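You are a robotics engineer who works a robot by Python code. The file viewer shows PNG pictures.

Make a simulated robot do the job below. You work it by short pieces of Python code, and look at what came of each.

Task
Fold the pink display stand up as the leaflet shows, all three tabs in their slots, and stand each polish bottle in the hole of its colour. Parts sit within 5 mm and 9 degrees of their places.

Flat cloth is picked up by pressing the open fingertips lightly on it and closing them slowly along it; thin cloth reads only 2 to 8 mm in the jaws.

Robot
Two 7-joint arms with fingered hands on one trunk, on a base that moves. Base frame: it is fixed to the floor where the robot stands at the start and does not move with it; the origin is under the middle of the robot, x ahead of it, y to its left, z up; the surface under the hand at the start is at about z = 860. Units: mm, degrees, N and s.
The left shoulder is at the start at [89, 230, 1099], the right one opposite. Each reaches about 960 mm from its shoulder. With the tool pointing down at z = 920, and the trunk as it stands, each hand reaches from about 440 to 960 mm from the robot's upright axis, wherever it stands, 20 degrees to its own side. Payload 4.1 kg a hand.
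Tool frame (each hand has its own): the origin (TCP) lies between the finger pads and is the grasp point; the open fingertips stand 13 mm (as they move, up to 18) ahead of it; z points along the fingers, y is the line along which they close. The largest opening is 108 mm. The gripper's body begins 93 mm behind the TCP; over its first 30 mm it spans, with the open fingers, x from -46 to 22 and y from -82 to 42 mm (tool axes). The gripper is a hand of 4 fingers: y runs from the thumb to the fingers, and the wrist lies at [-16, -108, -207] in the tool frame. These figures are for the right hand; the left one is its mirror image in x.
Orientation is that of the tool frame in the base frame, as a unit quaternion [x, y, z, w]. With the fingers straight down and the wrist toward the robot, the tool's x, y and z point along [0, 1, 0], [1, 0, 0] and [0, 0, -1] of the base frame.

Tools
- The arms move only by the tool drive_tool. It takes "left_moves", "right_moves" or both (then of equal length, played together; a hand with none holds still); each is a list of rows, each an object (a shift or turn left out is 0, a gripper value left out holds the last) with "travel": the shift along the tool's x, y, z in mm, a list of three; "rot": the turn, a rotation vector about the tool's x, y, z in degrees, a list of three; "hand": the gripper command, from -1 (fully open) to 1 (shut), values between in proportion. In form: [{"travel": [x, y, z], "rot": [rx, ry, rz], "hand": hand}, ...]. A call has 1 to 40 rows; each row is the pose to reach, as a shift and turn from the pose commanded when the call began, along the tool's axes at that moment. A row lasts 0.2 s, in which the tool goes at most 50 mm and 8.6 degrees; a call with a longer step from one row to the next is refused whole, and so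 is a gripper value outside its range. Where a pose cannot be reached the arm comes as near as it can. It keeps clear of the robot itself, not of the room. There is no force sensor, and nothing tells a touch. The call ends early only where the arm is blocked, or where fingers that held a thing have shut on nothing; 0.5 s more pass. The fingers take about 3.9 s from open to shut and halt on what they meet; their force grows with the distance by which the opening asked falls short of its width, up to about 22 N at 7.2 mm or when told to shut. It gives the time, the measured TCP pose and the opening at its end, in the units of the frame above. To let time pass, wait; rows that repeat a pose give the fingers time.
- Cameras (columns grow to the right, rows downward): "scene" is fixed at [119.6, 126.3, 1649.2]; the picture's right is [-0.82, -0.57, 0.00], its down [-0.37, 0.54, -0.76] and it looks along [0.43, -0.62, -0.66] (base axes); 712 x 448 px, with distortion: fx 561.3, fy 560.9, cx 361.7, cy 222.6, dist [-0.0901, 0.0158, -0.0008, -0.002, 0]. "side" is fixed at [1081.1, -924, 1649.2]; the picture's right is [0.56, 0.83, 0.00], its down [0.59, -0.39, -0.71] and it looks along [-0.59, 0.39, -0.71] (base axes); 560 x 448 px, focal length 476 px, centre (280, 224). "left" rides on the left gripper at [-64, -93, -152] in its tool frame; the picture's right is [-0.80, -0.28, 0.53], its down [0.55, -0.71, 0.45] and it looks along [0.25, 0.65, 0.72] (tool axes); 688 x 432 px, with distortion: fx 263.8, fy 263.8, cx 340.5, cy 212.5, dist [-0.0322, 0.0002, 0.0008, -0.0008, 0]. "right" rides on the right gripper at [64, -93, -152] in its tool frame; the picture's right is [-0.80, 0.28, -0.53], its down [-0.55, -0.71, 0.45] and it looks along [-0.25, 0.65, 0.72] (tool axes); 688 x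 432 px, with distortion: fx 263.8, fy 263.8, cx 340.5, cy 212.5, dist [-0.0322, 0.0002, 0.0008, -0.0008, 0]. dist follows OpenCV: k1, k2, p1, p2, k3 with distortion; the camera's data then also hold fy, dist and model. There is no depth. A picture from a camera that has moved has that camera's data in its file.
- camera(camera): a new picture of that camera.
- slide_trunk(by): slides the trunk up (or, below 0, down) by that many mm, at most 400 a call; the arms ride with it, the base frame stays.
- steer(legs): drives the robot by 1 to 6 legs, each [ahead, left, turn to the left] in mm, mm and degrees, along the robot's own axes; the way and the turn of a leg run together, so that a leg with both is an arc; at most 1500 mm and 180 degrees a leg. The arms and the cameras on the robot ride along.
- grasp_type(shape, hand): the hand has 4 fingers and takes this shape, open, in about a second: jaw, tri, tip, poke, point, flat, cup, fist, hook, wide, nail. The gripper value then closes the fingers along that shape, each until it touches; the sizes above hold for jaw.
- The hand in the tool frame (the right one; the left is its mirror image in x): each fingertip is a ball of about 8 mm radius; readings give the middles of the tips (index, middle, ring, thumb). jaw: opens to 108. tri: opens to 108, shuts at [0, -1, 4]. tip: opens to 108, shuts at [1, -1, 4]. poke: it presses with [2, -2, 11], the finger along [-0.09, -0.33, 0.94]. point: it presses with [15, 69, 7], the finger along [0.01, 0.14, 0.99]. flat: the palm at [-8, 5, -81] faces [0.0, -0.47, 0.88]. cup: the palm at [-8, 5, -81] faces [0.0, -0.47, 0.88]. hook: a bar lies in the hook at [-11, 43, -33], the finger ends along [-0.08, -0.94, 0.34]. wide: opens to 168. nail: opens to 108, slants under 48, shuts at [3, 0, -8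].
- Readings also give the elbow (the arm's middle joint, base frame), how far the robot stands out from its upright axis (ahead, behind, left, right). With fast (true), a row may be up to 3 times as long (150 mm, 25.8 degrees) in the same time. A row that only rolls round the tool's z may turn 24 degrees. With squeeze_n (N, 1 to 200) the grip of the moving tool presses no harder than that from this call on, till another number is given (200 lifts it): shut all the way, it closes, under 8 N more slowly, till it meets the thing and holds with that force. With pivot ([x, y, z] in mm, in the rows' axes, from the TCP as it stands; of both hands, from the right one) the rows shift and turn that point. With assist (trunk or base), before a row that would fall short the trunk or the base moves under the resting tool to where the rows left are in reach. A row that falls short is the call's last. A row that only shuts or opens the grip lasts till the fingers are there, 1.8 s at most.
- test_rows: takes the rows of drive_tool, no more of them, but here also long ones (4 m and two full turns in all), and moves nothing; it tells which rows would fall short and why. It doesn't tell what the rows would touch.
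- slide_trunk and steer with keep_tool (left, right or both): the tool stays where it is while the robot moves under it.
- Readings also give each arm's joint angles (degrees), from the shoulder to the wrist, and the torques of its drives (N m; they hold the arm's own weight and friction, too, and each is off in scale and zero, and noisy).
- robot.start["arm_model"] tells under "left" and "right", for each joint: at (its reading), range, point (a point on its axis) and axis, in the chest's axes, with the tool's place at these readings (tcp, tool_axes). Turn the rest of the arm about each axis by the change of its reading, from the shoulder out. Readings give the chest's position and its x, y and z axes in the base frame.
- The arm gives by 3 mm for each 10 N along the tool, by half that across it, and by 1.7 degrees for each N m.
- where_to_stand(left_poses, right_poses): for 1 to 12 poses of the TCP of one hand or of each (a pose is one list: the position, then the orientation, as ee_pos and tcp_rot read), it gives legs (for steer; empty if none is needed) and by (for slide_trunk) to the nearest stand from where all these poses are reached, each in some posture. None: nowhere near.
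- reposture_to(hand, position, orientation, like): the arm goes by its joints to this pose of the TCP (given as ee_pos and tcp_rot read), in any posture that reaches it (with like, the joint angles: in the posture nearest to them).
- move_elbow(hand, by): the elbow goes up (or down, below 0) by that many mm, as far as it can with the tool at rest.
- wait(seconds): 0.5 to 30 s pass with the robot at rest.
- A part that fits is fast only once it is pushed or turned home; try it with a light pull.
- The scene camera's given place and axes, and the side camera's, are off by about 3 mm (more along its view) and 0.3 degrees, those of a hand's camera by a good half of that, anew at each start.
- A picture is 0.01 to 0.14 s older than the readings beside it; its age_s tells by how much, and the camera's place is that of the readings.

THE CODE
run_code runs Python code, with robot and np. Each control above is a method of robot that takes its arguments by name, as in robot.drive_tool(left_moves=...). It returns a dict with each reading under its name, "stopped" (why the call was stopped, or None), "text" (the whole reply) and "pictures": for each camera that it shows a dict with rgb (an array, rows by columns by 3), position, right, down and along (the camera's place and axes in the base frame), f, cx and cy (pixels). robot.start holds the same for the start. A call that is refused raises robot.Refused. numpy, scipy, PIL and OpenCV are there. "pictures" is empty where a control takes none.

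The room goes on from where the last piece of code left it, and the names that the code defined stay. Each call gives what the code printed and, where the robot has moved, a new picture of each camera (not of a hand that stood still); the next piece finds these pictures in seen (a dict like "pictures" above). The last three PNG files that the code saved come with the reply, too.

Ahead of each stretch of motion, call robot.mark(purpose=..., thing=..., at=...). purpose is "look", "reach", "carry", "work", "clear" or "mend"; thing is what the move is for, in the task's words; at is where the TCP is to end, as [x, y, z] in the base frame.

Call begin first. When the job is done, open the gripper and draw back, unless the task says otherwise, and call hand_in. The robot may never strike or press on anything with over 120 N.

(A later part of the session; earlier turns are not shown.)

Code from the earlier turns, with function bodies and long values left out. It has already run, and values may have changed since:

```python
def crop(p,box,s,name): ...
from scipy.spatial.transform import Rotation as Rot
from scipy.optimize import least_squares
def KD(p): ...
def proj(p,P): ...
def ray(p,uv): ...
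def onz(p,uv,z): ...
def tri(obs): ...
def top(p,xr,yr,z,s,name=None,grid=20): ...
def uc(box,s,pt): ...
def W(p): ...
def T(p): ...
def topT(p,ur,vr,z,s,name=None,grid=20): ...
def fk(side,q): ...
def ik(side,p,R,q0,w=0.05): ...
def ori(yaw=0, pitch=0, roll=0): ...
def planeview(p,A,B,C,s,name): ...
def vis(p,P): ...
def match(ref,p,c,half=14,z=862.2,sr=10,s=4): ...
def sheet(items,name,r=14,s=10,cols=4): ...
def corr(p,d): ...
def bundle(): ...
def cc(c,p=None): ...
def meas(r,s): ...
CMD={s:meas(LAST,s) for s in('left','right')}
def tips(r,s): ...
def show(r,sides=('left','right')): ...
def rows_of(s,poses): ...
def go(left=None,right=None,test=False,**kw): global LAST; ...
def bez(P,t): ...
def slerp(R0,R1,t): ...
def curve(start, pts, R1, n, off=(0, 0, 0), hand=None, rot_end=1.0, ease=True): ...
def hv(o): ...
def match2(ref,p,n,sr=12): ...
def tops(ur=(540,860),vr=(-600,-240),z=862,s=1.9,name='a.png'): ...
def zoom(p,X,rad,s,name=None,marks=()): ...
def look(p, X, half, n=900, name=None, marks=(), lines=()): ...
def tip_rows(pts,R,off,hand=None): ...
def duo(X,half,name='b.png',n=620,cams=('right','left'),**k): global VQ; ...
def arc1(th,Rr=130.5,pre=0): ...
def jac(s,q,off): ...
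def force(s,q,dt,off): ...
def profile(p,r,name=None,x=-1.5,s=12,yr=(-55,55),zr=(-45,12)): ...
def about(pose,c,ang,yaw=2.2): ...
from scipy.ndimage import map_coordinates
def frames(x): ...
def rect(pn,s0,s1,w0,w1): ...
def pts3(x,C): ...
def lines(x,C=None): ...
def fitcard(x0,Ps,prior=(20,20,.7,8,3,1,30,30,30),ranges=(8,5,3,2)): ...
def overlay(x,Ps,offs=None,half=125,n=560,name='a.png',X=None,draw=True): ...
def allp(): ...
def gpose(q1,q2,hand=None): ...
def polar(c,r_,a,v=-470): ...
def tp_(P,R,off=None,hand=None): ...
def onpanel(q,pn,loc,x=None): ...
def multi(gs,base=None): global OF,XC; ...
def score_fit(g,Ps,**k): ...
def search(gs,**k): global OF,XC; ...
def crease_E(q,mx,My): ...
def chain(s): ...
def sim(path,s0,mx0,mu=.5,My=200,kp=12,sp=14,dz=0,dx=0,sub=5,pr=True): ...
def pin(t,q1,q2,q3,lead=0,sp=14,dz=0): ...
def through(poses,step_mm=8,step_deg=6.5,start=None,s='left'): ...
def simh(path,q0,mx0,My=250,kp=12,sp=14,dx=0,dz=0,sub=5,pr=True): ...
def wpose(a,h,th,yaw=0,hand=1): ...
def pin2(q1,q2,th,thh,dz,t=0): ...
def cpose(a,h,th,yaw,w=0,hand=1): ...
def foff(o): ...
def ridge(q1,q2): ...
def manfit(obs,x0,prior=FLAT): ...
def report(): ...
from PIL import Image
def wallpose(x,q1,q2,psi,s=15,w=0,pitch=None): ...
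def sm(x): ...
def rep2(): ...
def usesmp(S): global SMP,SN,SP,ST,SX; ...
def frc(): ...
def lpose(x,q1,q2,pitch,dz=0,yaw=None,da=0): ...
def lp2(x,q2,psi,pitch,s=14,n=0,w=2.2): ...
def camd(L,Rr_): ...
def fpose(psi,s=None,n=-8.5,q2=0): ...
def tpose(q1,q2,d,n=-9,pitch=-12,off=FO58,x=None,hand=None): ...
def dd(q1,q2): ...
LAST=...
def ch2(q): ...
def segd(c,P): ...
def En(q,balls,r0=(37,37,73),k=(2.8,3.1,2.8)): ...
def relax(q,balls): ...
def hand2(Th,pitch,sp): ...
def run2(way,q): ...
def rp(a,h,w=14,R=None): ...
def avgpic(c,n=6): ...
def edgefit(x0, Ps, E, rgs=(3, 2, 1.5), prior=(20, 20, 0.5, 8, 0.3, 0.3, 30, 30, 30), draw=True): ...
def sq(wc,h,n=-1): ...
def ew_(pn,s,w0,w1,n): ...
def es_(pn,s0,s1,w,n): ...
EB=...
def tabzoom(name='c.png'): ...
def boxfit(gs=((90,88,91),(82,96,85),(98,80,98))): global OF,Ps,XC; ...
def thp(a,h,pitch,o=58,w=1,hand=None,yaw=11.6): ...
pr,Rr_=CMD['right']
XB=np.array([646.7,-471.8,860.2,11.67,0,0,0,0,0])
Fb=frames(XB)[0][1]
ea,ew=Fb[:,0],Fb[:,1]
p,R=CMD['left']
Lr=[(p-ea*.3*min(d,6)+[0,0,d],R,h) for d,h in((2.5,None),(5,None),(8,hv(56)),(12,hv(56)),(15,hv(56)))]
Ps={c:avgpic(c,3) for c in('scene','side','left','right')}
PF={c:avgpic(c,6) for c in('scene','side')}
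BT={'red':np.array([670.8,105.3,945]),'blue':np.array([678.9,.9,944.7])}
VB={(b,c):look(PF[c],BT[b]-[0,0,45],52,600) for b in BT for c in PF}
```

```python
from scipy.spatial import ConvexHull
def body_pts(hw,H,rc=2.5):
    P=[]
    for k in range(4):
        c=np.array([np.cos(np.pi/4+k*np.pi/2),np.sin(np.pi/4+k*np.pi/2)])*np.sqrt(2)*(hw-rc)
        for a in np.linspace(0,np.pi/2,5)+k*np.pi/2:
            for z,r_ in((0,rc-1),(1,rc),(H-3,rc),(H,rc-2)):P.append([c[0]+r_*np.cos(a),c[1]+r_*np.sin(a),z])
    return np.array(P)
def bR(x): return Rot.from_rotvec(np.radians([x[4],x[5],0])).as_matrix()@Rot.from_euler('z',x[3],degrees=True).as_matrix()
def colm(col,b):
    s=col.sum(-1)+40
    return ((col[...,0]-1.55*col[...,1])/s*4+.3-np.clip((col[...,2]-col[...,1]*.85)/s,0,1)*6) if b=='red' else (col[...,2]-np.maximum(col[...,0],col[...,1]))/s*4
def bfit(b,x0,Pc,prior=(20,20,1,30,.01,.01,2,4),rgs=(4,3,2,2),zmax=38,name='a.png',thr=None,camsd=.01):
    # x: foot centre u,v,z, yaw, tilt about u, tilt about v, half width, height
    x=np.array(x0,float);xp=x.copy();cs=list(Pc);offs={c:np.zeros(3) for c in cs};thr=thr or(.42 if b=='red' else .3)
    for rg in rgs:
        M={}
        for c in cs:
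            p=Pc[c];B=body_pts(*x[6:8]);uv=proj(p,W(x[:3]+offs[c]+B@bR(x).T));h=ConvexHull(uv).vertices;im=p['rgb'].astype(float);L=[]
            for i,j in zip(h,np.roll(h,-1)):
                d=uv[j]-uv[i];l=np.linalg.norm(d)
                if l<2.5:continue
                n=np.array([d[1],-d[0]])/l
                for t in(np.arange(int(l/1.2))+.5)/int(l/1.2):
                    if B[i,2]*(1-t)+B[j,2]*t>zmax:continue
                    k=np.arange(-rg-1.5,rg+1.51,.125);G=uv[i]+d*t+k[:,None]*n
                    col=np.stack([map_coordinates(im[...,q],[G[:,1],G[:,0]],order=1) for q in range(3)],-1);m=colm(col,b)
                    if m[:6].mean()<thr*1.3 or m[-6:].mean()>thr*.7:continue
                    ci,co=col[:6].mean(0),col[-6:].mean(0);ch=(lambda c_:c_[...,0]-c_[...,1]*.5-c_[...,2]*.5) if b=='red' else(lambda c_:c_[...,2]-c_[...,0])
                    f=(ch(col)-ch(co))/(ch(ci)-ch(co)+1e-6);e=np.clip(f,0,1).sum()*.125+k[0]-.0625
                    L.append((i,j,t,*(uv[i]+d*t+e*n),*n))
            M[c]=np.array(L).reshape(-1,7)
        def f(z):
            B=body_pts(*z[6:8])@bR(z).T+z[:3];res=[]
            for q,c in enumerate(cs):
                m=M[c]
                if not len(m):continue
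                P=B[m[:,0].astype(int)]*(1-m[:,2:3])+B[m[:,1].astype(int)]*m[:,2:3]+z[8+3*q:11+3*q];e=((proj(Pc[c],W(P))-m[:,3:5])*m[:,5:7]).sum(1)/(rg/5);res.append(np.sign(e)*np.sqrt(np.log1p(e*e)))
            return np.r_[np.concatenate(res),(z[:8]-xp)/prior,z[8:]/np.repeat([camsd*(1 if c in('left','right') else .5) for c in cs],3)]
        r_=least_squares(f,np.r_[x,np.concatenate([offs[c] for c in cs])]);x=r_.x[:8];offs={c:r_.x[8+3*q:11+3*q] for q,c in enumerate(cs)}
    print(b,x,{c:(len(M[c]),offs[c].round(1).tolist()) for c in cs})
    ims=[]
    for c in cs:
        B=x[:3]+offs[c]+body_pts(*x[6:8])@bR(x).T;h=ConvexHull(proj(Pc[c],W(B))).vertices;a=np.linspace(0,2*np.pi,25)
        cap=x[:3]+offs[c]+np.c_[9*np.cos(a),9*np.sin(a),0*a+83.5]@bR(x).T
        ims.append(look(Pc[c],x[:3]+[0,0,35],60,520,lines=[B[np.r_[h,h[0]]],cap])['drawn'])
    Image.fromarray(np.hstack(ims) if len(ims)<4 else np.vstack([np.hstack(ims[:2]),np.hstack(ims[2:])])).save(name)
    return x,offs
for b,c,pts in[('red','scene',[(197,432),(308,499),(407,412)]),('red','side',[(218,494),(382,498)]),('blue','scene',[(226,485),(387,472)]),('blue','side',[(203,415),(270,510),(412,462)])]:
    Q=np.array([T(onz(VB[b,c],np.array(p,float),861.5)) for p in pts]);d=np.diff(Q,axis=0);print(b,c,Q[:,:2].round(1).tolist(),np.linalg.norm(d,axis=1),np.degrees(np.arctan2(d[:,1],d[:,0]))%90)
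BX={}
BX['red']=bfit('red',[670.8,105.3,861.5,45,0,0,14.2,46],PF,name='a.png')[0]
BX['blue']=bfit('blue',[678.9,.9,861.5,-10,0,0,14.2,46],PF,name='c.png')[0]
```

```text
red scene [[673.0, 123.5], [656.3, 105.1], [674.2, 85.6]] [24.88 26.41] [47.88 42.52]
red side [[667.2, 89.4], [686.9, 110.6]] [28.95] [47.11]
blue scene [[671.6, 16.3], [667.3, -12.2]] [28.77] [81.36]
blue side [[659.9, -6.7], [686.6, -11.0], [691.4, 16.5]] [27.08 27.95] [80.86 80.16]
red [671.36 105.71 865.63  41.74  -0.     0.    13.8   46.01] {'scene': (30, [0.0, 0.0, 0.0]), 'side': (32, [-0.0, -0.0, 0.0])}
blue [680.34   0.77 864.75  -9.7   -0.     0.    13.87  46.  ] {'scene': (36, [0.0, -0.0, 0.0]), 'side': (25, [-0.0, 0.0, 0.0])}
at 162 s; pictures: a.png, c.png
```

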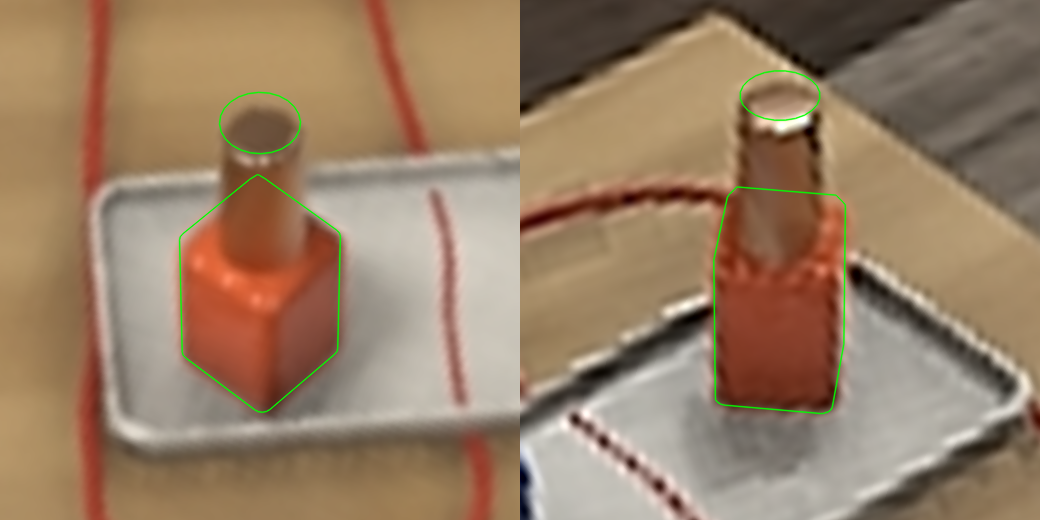

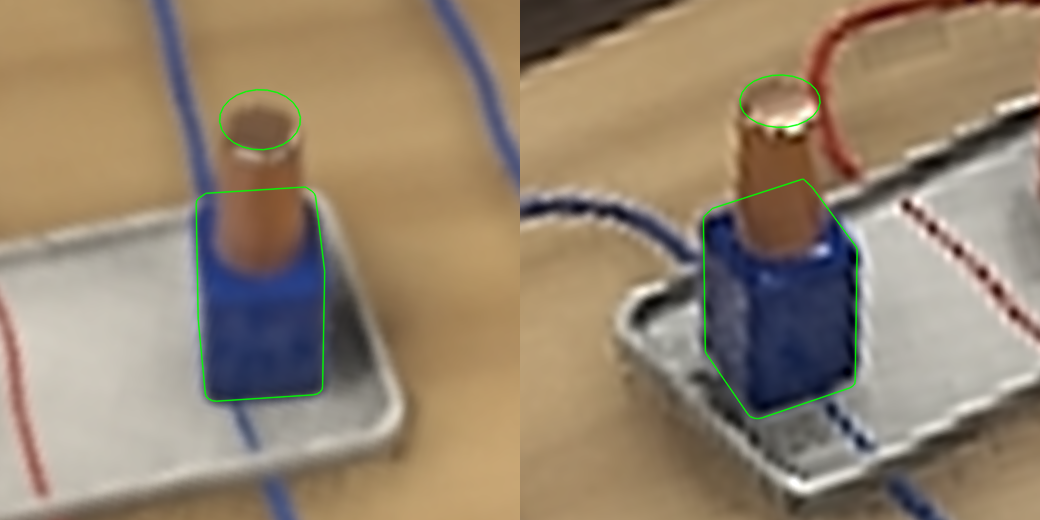

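```python
p,R=CMD['left'];pr,Rr_=CMD['right']
Lr=curve(CMD['left'],[p+ea*4+[0,0,45],p+[8,25,75]],ori(13,-6),9)
Rr=[(pr+ea*31*sm((k-1)/8),Rr_,None) for k in range(1,10)]
robot.mark(purpose='carry',thing='pink display stand: away from the table edge',at=W(Rr[-1][0]).tolist())
r=go(left=Lr,right=Rr)
GP=np.array([0,0,4.])
RG=ori(34,0);tgt=np.array([671,105.5,972])
p,R=CMD['left'];pr,Rr_=CMD['right']
Lr=curve(CMD['left'],[p+[0,120,35],np.array([665,60,1035]),tgt+[0,0,45],tgt],RG,19,off=GP,hand=hv(48),rot_end=.9)
Rr=curve(CMD['right'],[pr-ea*30+[0,0,3],pr-ea*45-ew*95+[0,0,35]],ori(40,-8,12),10)
go(left=Lr+[(tgt-[0,0,46]-RG@GP,RG,None)],right=Rr,test=True)
```

```text
t 164.1 stopped None
left tcp [ 636.95 -452.17  981.6 ] err [-0.32 -2.38 -0.65] rot err [-0.05 -0.42  0.13] open 54.9
  tips tool [[-9.7, 34.6, 4.0], [10.5, 35.3, 4.7], [27.6, -7.5, -60.3], [2.8, -36.3, 3.0]]
  tips [[672.3, -453.9, 974.3], [668.3, -434.1, 973.5], [629.1, -425.5, 1042.3], [600.8, -457.7, 982.1]]
  q [113.5, 43.5, -98.4, 82.5, -91.8, 77.2, -92.8] tau [21.84, 5.69, 9.89, -3.59, 0.12, 0.11, 0.19] elbow [ 447. -146. 1273.]
right tcp [ 490.   -516.93  871.4 ] err [0.34 0.49 1.3 ] rot err [-0.05  0.13  0.18] open 0.0
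  tips tool [[13.1, 104.3, -25.7], [-10.7, 114.9, -20.8], [-34.6, 104.3, -26.4], [13.7, 53.4, -30.0]]
  tips [[575.7, -452.1, 883.9], [595.5, -465.8, 872.9], [600.2, -492.0, 875.1], [534.2, -479.4, 895.5]]
  q [58.2, 42.1, -46.1, 124.3, 69.7, -82.6, 42.6] tau [22.48, 5.93, 7.08, 1.28, -1.05, 0.61, -0.2] elbow [ 268. -867.  958.]
every row is in reach
left fingertips at the last pose, as now bent (base frame): [[698.0, -144.0, 926.0], [694.0, -124.0, 925.0], [648.0, -118.0, 989.0], [626.0, -147.0, 926.0]]
right fingertips at the last pose, as now bent (base frame): [[310.0, -703.0, 919.0], [326.0, -721.0, 908.0], [325.0, -747.0, 909.0], [263.0, -719.0, 930.0]]
at 164 s; pictures: scene, right, left, side
```

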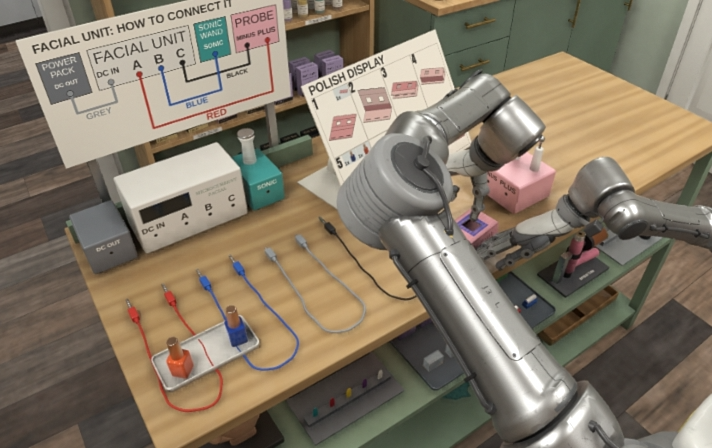

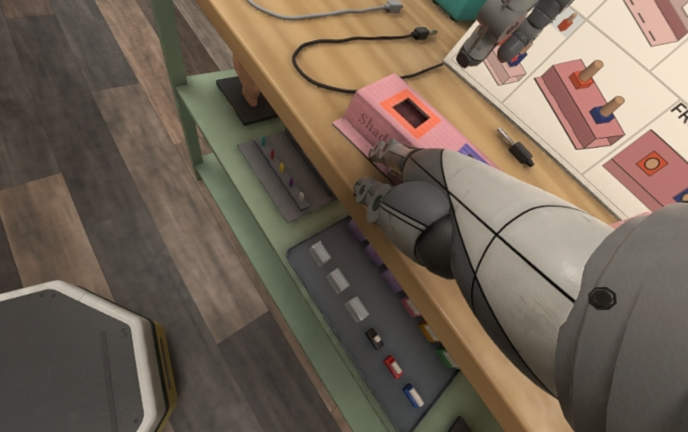

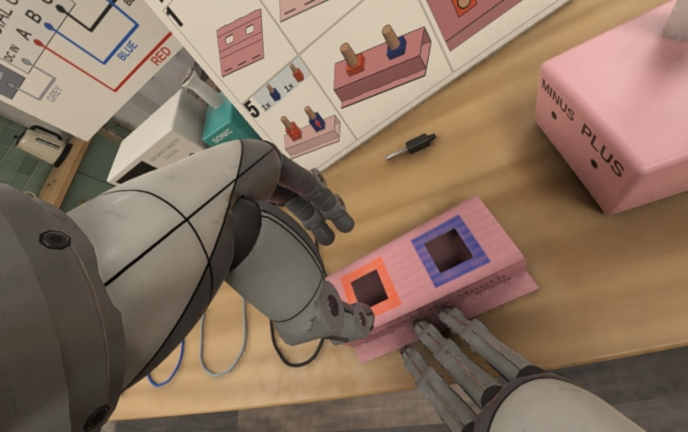

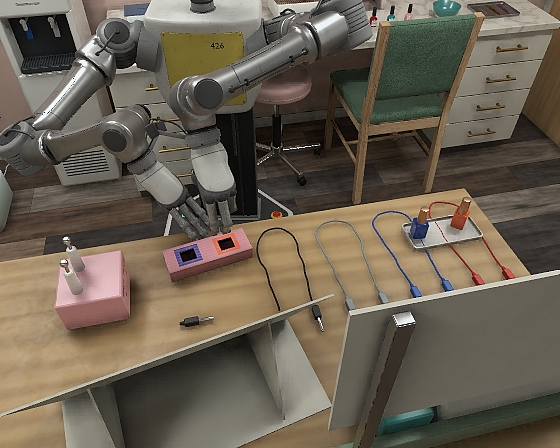

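```python
Rr=curve(CMD['right'],[pr-ea*30+[0,0,3],pr-ea*35-ew*100+[0,0,25]],ori(31,-8,12),10)
print([np.round(p,0).tolist() for p,R,h in Lr])
robot.mark(purpose='reach',thing='red polish bottle',at=W(Lr[-1][0]).tolist())
r=go(left=Lr,right=Rr)
Ps={c:avgpic(c,4) for c in('scene','side','left','right')}
xb,ob=bfit('red',[671,105.5,863.5,44,0,0,14,42],{'scene':PF['scene'],'side':PF['side'],'left':Ps['left']},camsd=1.,name='c.png',zmax=36)
duo([671,105.5,940],70,cams=('left','side'))
E2={'side':sq(-41.7,24.3)+sq(41.7,24.3)+[ew_(2,0,-90,90,-1),ew_(2,66.5,-90,90,-1),ew_(1,0,-90,90,-1),es_(2,0,66,-90,-1),es_(2,0,66,90,-1),es_(1,0,31,-90,-1),es_(1,0,31,90,-1)],
'scene':sq(-41.7,24.3)+sq(41.7,24.3)+[es_(2,0,66,-90,-1),es_(2,0,66,90,-1),ew_(2,66.5,-90,90,-1),es_(3,0,25,-90,-1),ew_(2,0,-90,90,-1),es_(1,0,31,90,-1),es_(0,-84,0,90,-1),ew_(0,-84.5,-30,90,0)],
'right':sq(41.7,24.3)+sq(-41.7,24.3)+[es_(2,0,66,90,-1),ew_(2,0,-60,90,-1),ew_(2,66.5,-40,90,-1),es_(3,0,30,90,-1),ew_(0,-84.5,-30,90,1),es_(0,-84,-66,90,1),ew_(3,30,-30,90,-1)]}
XC,OF=edgefit(np.r_[XB[:3]+ea*26,11.3,0,0,86,94,86],Ps,E2,rgs=(5,4,3,2,1.5),prior=(20,20,.5,8,.3,.3,30,30,5))
```

```text
[[637.0, -437.0, 986.0], [638.0, -418.0, 991.0], [639.0, -394.0, 995.0], [640.0, -366.0, 1000.0], [641.0, -334.0, 1005.0], [643.0, -299.0, 1009.0], [645.0, -262.0, 1013.0], [647.0, -223.0, 1016.0], [650.0, -183.0, 1019.0], [652.0, -143.0, 1021.0], [655.0, -103.0, 1022.0], [658.0, -64.0, 1023.0], [660.0, -27.0, 1022.0], [663.0, 8.0, 1020.0], [665.0, 40.0, 1017.0], [668.0, 68.0, 1012.0], [669.0, 90.0, 1003.0], [671.0, 103.0, 989.0], [671.0, 106.0, 976.0]]
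t 169.0 stopped None
left tcp [668.6  105.51 975.  ] err [-2.4   0.01 -1.  ] rot err [-0.03 -0.47 -0.02] open 47.5
  tips tool [[-9.6, 31.9, 4.1], [10.6, 31.1, 3.8], [27.8, -8.2, -59.9], [3.5, -32.3, 3.0]]
  tips [[700.4, 115.4, 971.2], [688.5, 131.7, 971.4], [645.8, 124.0, 1034.7], [639.9, 90.4, 971.8]]
  q [106.2, 101.0, -107.2, 87.0, -101.4, 64.7, -123.3] tau [11.7, -2.73, 11.56, -2.59, 0.34, -0.37, 0.23] elbow [ 254.  171. 1216.]
right tcp [ 474.21 -621.75  894.9 ] err [-1.4   0.69 -0.2 ] rot err [ 0.08 -0.21  0.15] open 0.0
  tips tool [[13.1, 104.3, -25.7], [-10.7, 114.9, -20.8], [-34.6, 104.3, -26.4], [13.7, 53.4, -30.0]]
  tips [[562.0, -560.0, 908.4], [581.4, -574.3, 897.3], [585.2, -600.7, 899.3], [519.5, -586.0, 919.6]]
  q [53.0, 55.8, -36.7, 126.0, 80.2, -80.8, 33.7] tau [19.61, 9.43, 6.89, 0.44, -0.84, 0.71, -0.08] elbow [ 198. -931.  984.]
red [671.36 105.54 865.53  45.12   0.     0.    14.02  42.01] {'scene': (29, [0.3, 0.0, 0.2]), 'side': (31, [-0.3, 0.2, 0.4]), 'left': (48, [-0.2, -0.8, -0.4])}
card [ 675.96 -467.41  860.23    9.85   -0.1     0.02   86.19   94.11   82.54] {'side': [0.5, 0.2, -0.0], 'scene': [0.0, 0.0, -0.2], 'right': [-3.4, -1.7, 1.0]} [[2.1, 30.9], [-64.4, 30.6], [-68.6, -2.7]]
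at 169 s; pictures: scene, right, left, side, c.png, b.png, a.png
```

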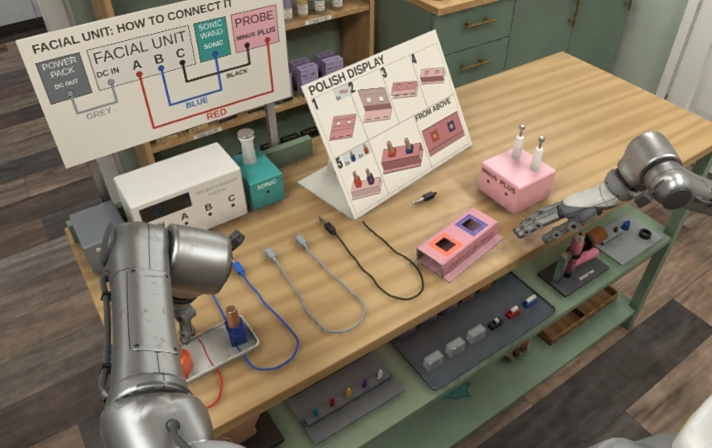

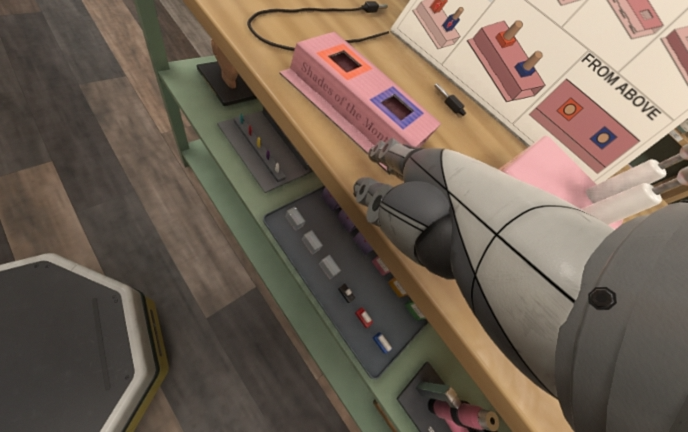

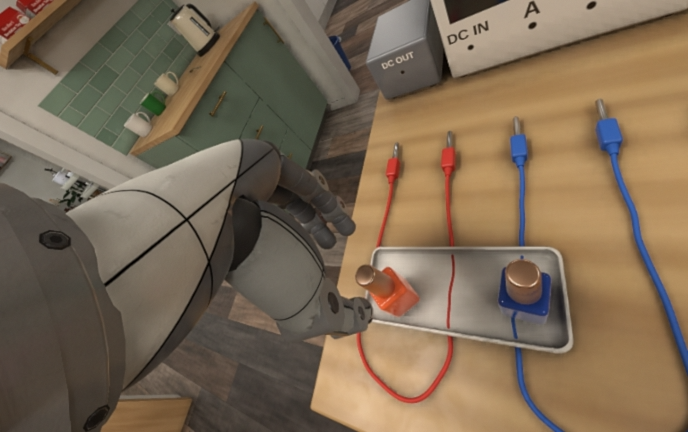

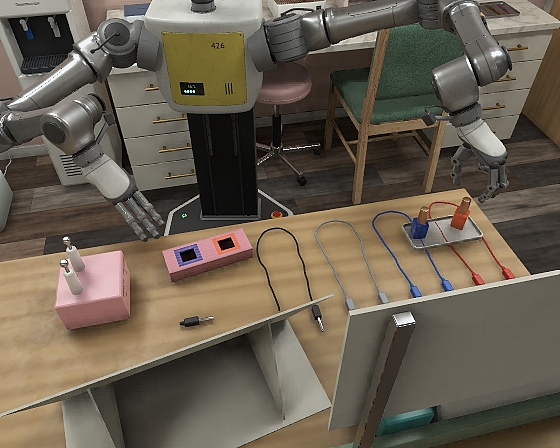

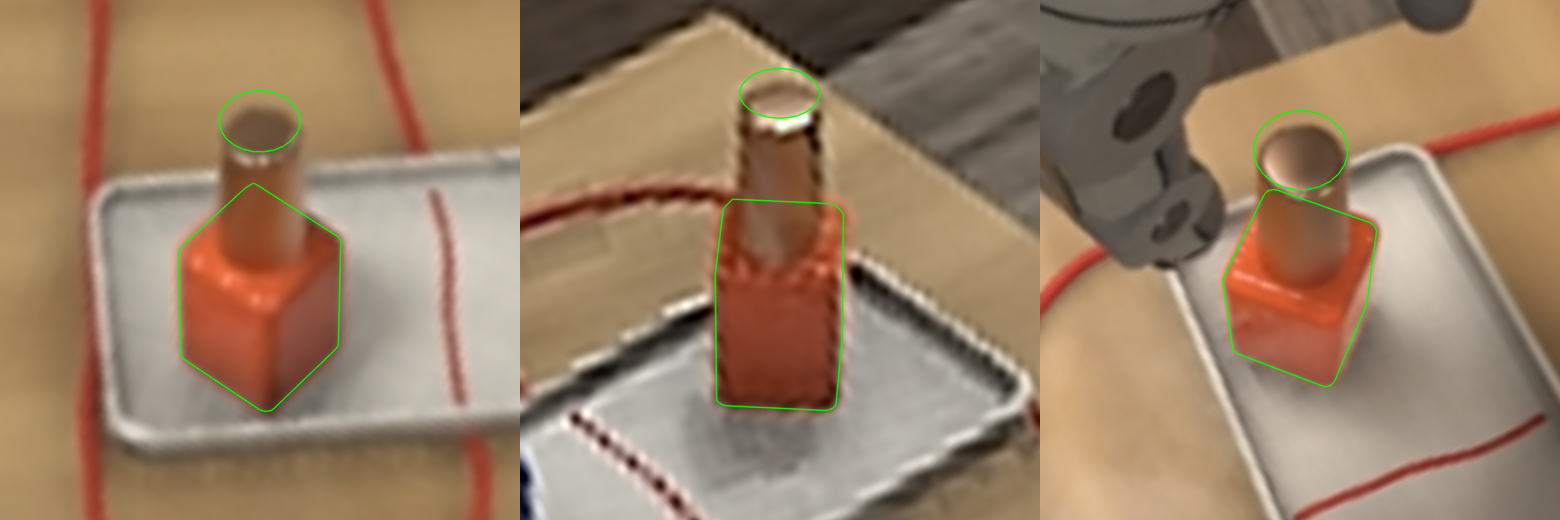

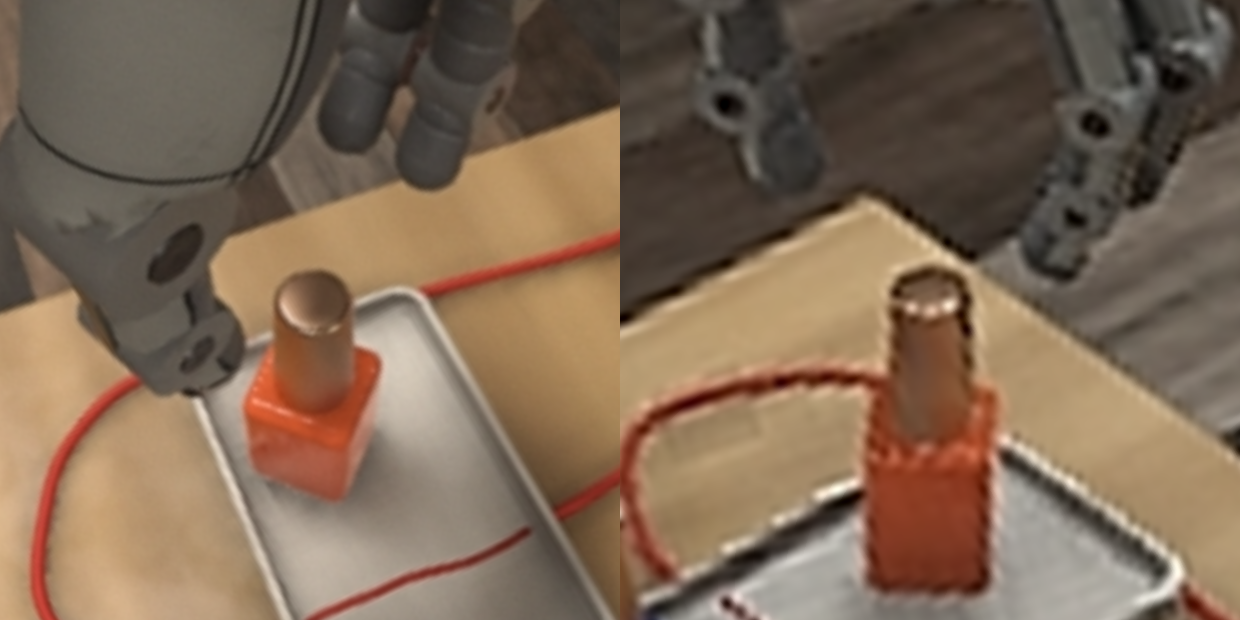

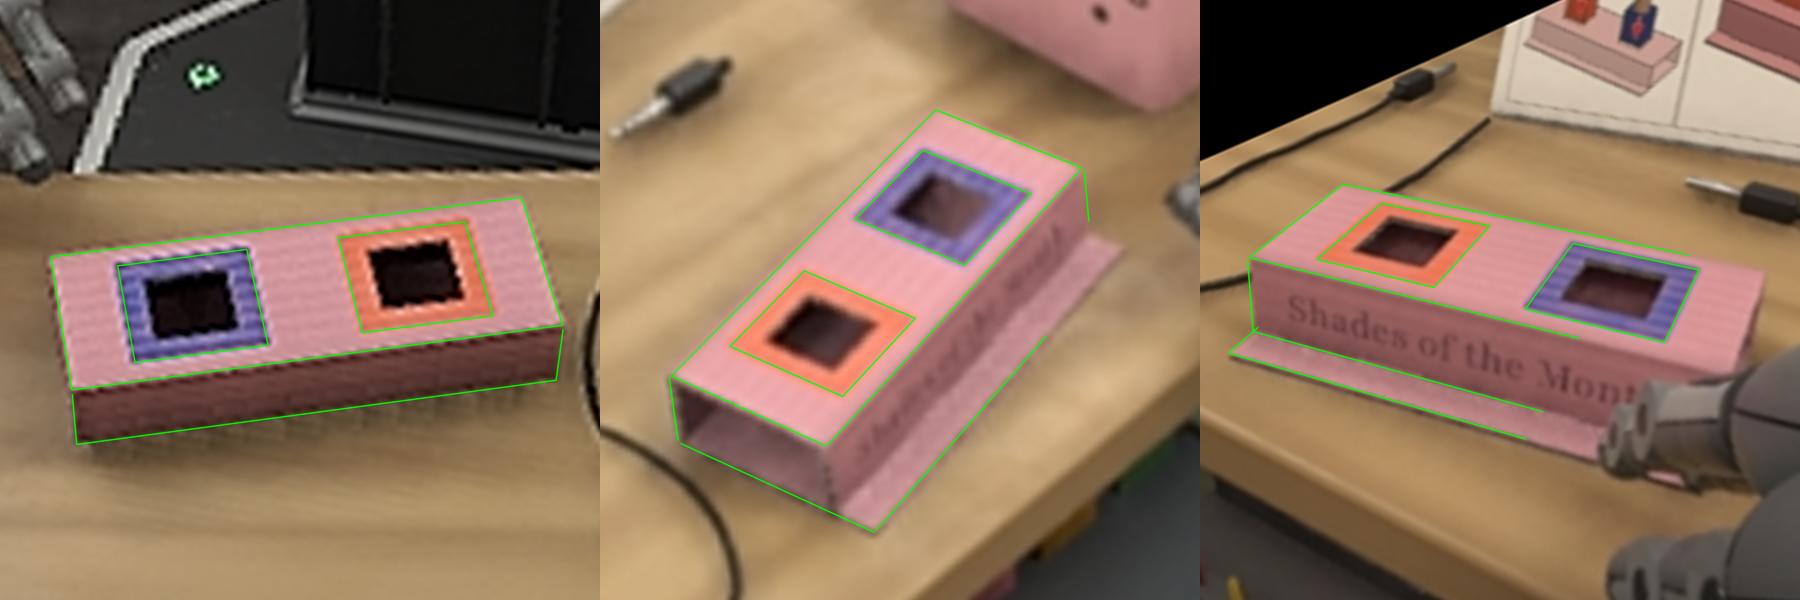

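```python
XS=XC.copy();BX['red']=xb
BX['blue'],_=bfit('blue',[680,.8,865,-9.7,0,0,14,42],{'scene':PF['scene'],'side':PF['side'],'left':Ps['left']},camsd=1.,name='c.png',zmax=36)
g=np.array([671.3+1.7,105.3,928])
Lr=curve(CMD['left'],[g+[0,0,25],g],RG,5,off=GP,hand=hv(38))
robot.mark(purpose='reach',thing='red polish bottle',at=W(Lr[-1][0]).tolist())
r=go(left=Lr+[(Lr[-1][0],RG,1.0)],squeeze_n=14)
Ps={c:avgpic(c,3) for c in('side','left')}
xb,ob=bfit('red',BX['red'],Ps,prior=(20,20,2,30,3,3,.2,.2),camsd=1.,name='a.png',zmax=36)
duo([671,105.5,915],70,cams=('left','side'))
```

```text
blue [680.08   0.77 865.77 -11.    -0.    -0.    14.12  41.99] {'scene': (35, [0.1, -0.0, 0.1]), 'side': (24, [-0.1, 0.1, 0.1]), 'left': (6, [-0.0, -0.2, 0.0])}
t 172.4 stopped None
left tcp [671.56 105.04 931.9 ] err [-1.44 -0.26 -0.1 ] rot err [-0.03 -0.47  0.07] open 10.8
  tips tool [[-9.8, 9.0, 3.2], [8.7, 11.3, 4.1], [27.2, -7.9, -64.6], [0.4, -16.5, 3.0]]
  tips [[684.5, 102.0, 928.8], [676.1, 118.6, 927.8], [649.2, 123.2, 996.3], [657.7, 96.1, 928.8]]
  q [105.3, 99.5, -112.8, 87.9, -102.7, 58.8, -119.1] tau [11.96, -2.15, 11.27, -1.97, 0.31, -0.37, 0.3] elbow [ 261.  166. 1213.]
red [669.88 104.6  866.29  46.13   0.74  -0.01  14.13  42.01] {'side': (29, [0.1, 0.3, 0.2]), 'left': (58, [-0.2, -1.2, -0.6])}
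at 172 s; pictures: scene, left, side, c.png, a.png, b.png
```

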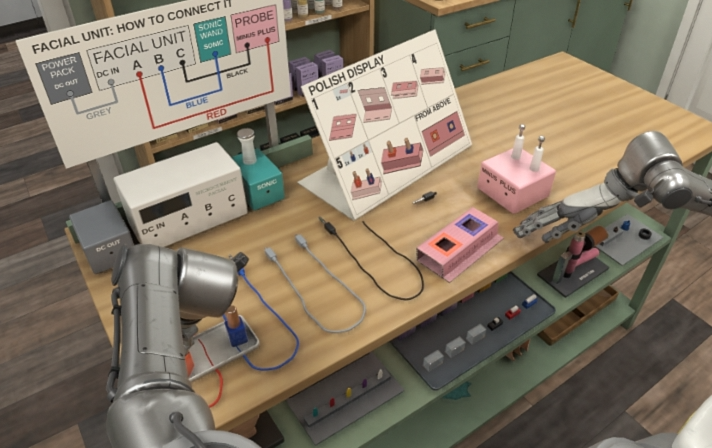

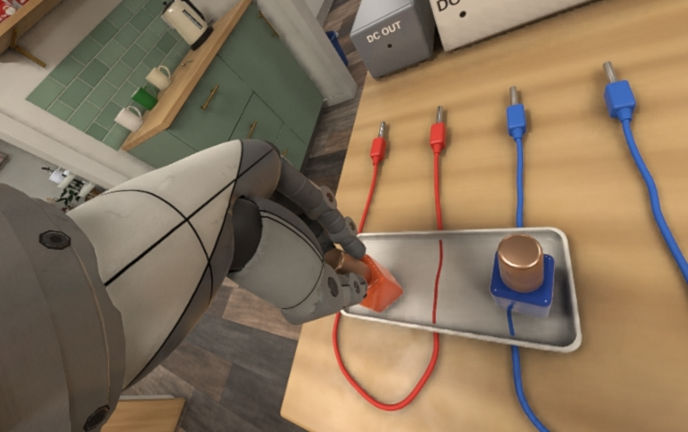

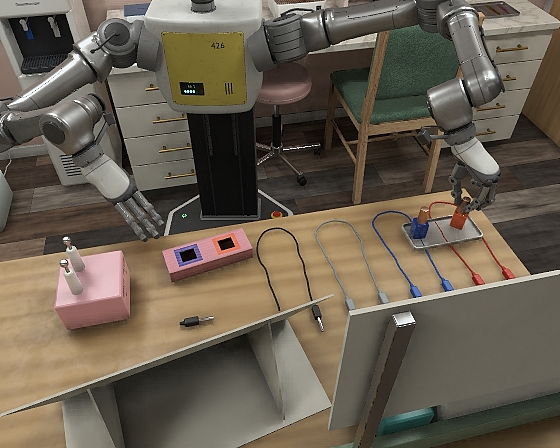

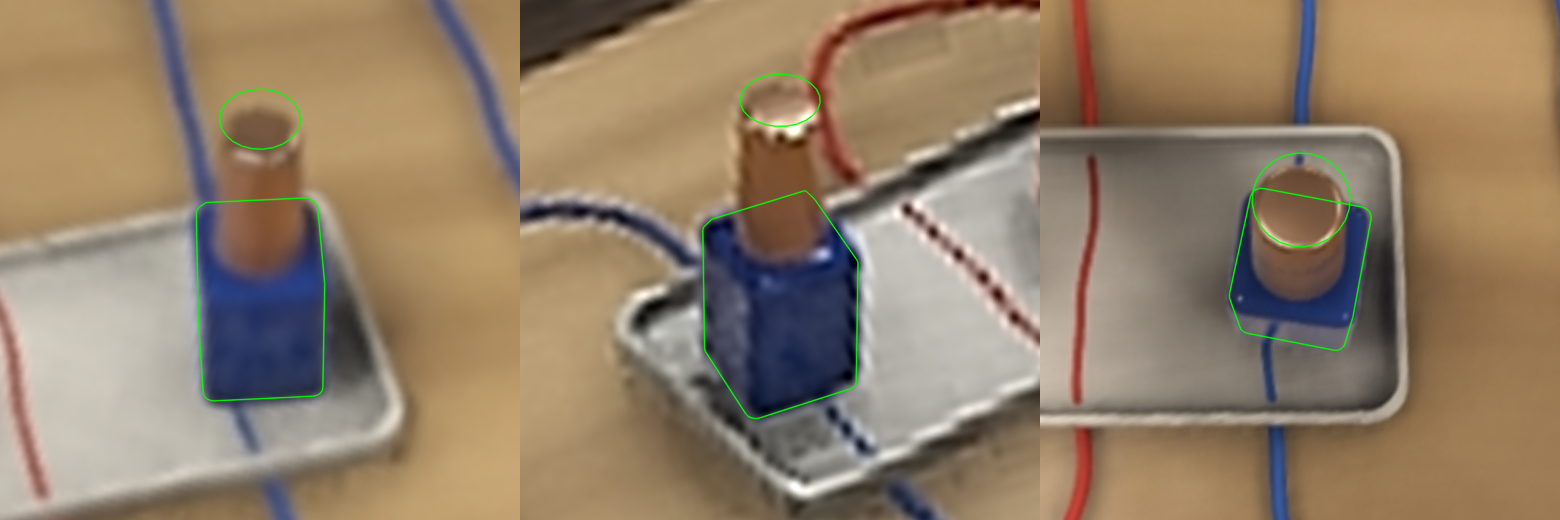

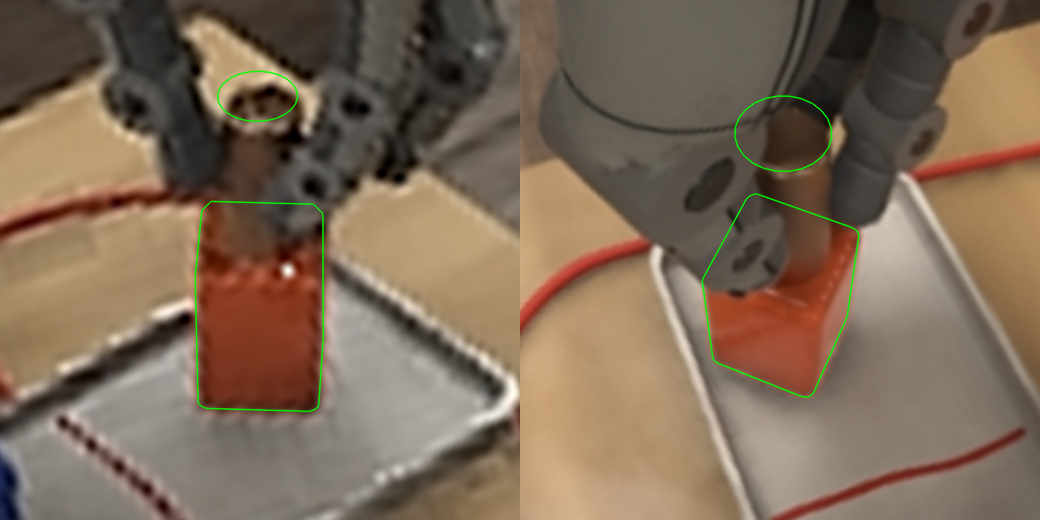

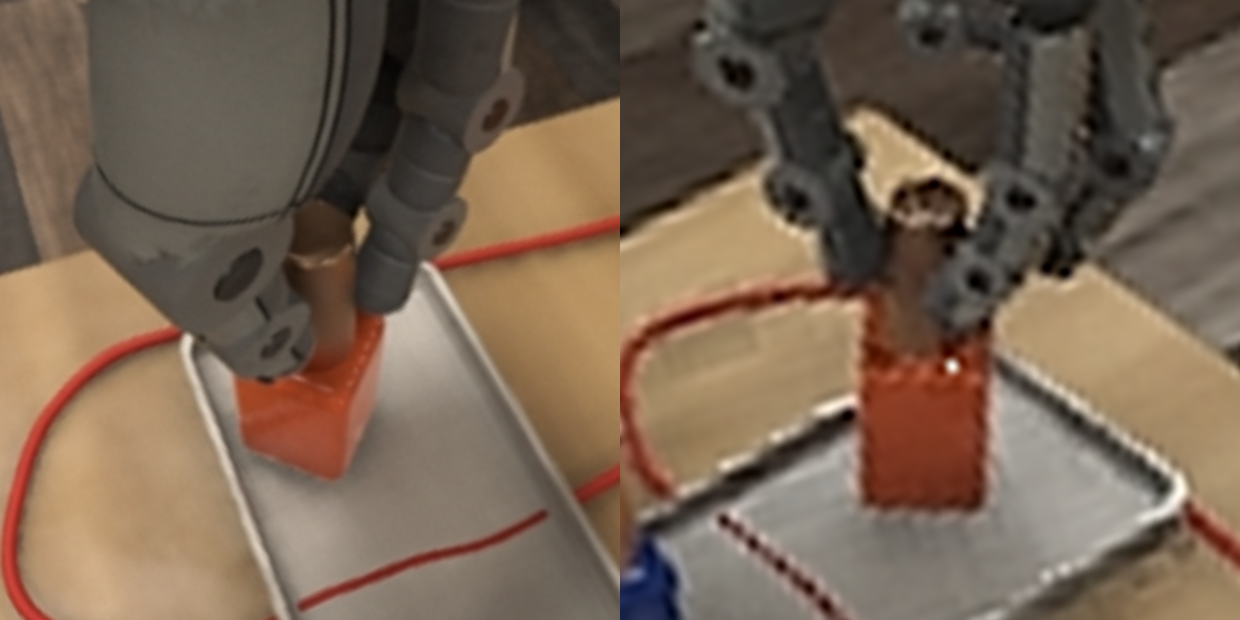

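```python
pm,Rm=meas(LAST,'left');FT=Rm.T@(xb[:3]-pm);RB=Rm.T@bR(xb);print(FT)
def hole(w,x=None): x=XS if x is None else x;return onpanel(x[6:9],2,(33.3,w,-1),x)
hr=hole(41.7);print(hr)
RT=ori(34+XS[3]-xb[3],0)
f0=CMD['left'][0]+CMD['left'][1]@FT;f1=hr+[0,0,14]
up=[(CMD['left'][0]+[0,0,d],RG,None) for d in(4,13)]
Lr=up+curve(up[-1],[f0+[-5,0,125],f0+[-70,-40,150],f1+[-10,120,70],f1+[0,0,50],f1],RT,24,off=FT,rot_end=.9)
print([np.round(p+R@FT).tolist() for p,R,h in Lr])
go(left=Lr,test=True)
```

```text
[ 0.91 -2.07 65.59]
[ 638.11 -431.67  892.06]
[[671.0, 105.0, 870.0], [671.0, 105.0, 879.0], [670.0, 105.0, 891.0], [668.0, 104.0, 905.0], [665.0, 100.0, 923.0], [659.0, 90.0, 942.0], [652.0, 73.0, 958.0], [646.0, 50.0, 969.0], [641.0, 22.0, 977.0], [637.0, -8.0, 981.0], [634.0, -40.0, 984.0], [631.0, -73.0, 985.0], [630.0, -107.0, 984.0], [629.0, -142.0, 983.0], [628.0, -176.0, 980.0], [628.0, -210.0, 977.0], [629.0, -243.0, 973.0], [630.0, -275.0, 969.0], [631.0, -305.0, 964.0], [632.0, -334.0, 958.0], [633.0, -360.0, 952.0], [635.0, -383.0, 945.0], [636.0, -403.0, 937.0], [637.0, -419.0, 928.0], [638.0, -429.0, 917.0], [638.0, -432.0, 906.0]]
every row is in reach
left fingertips at the last pose, as now bent (base frame): [[446.0, -647.0, 966.0], [456.0, -630.0, 966.0], [444.0, -606.0, 1035.0], [427.0, -628.0, 967.0]]
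at 172 s; pictures: scene, side
```

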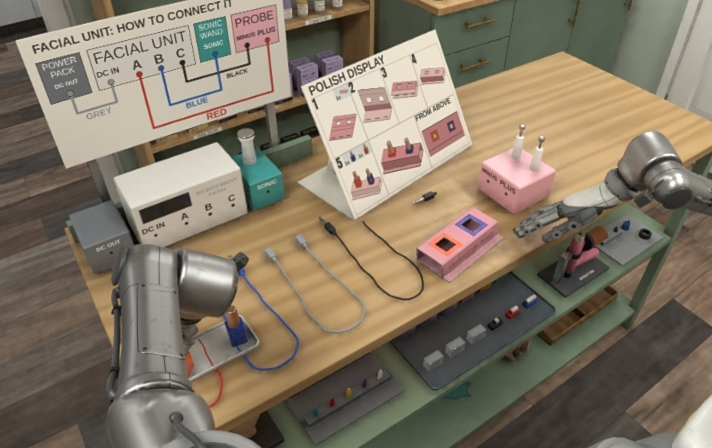

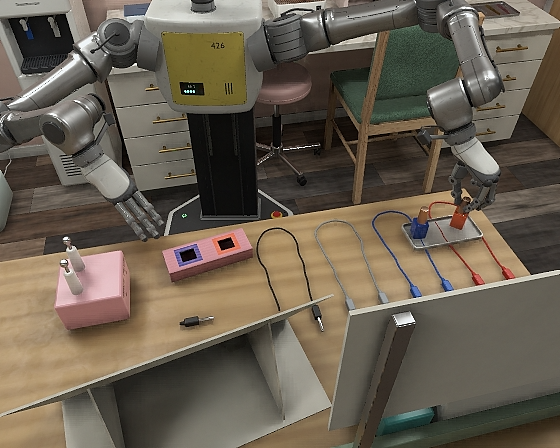

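```python
robot.mark(purpose='carry',thing='red polish bottle',at=W(Lr[-1][0]).tolist())
r=go(left=Lr)
Ps={c:avgpic(c,4) for c in('scene','side','left','right')}
pm,Rm=meas(LAST,'left');f=pm+Rm@FT
xb2,ob=bfit('red',[*f,XS[3],0,0,14.1,42],{c:Ps[c] for c in('side','left','right')},prior=(20,20,3,30,5,5,.2,.2),camsd=2.,name='a.png',zmax=36)
duo(hr+[0,0,25],70,cams=('right','left','scene','side'),n=600)
```

```text
t 178.8 stopped None
left tcp [ 640.24 -433.13  968.6 ] err [ 0.1  -0.46 -3.05] rot err [ 0.08 -0.48  0.44] open 10.3
  tips tool [[-8.8, 8.8, 3.6], [10.7, 12.3, 4.4], [27.4, -4.4, -71.3], [0.5, -17.0, 2.7]]
  tips [[648.8, -442.2, 965.1], [652.9, -422.8, 964.3], [636.1, -405.7, 1039.9], [623.3, -432.1, 965.8]]
  q [112.7, 49.3, -98.9, 91.9, -100.0, 67.7, -99.6] tau [21.23, 6.0, 10.51, -3.63, 0.08, -0.11, 0.24] elbow [ 442. -104. 1269.]
red [ 638.41 -431.33  904.08   13.71    0.93    0.31   14.61   42.  ] {'side': (17, [0.1, 0.5, 0.0]), 'left': (20, [0.2, -1.7, 0.6]), 'right': (58, [-0.7, -0.3, -0.2])}
at 179 s; pictures: scene, left, side, a.png, b.png
```

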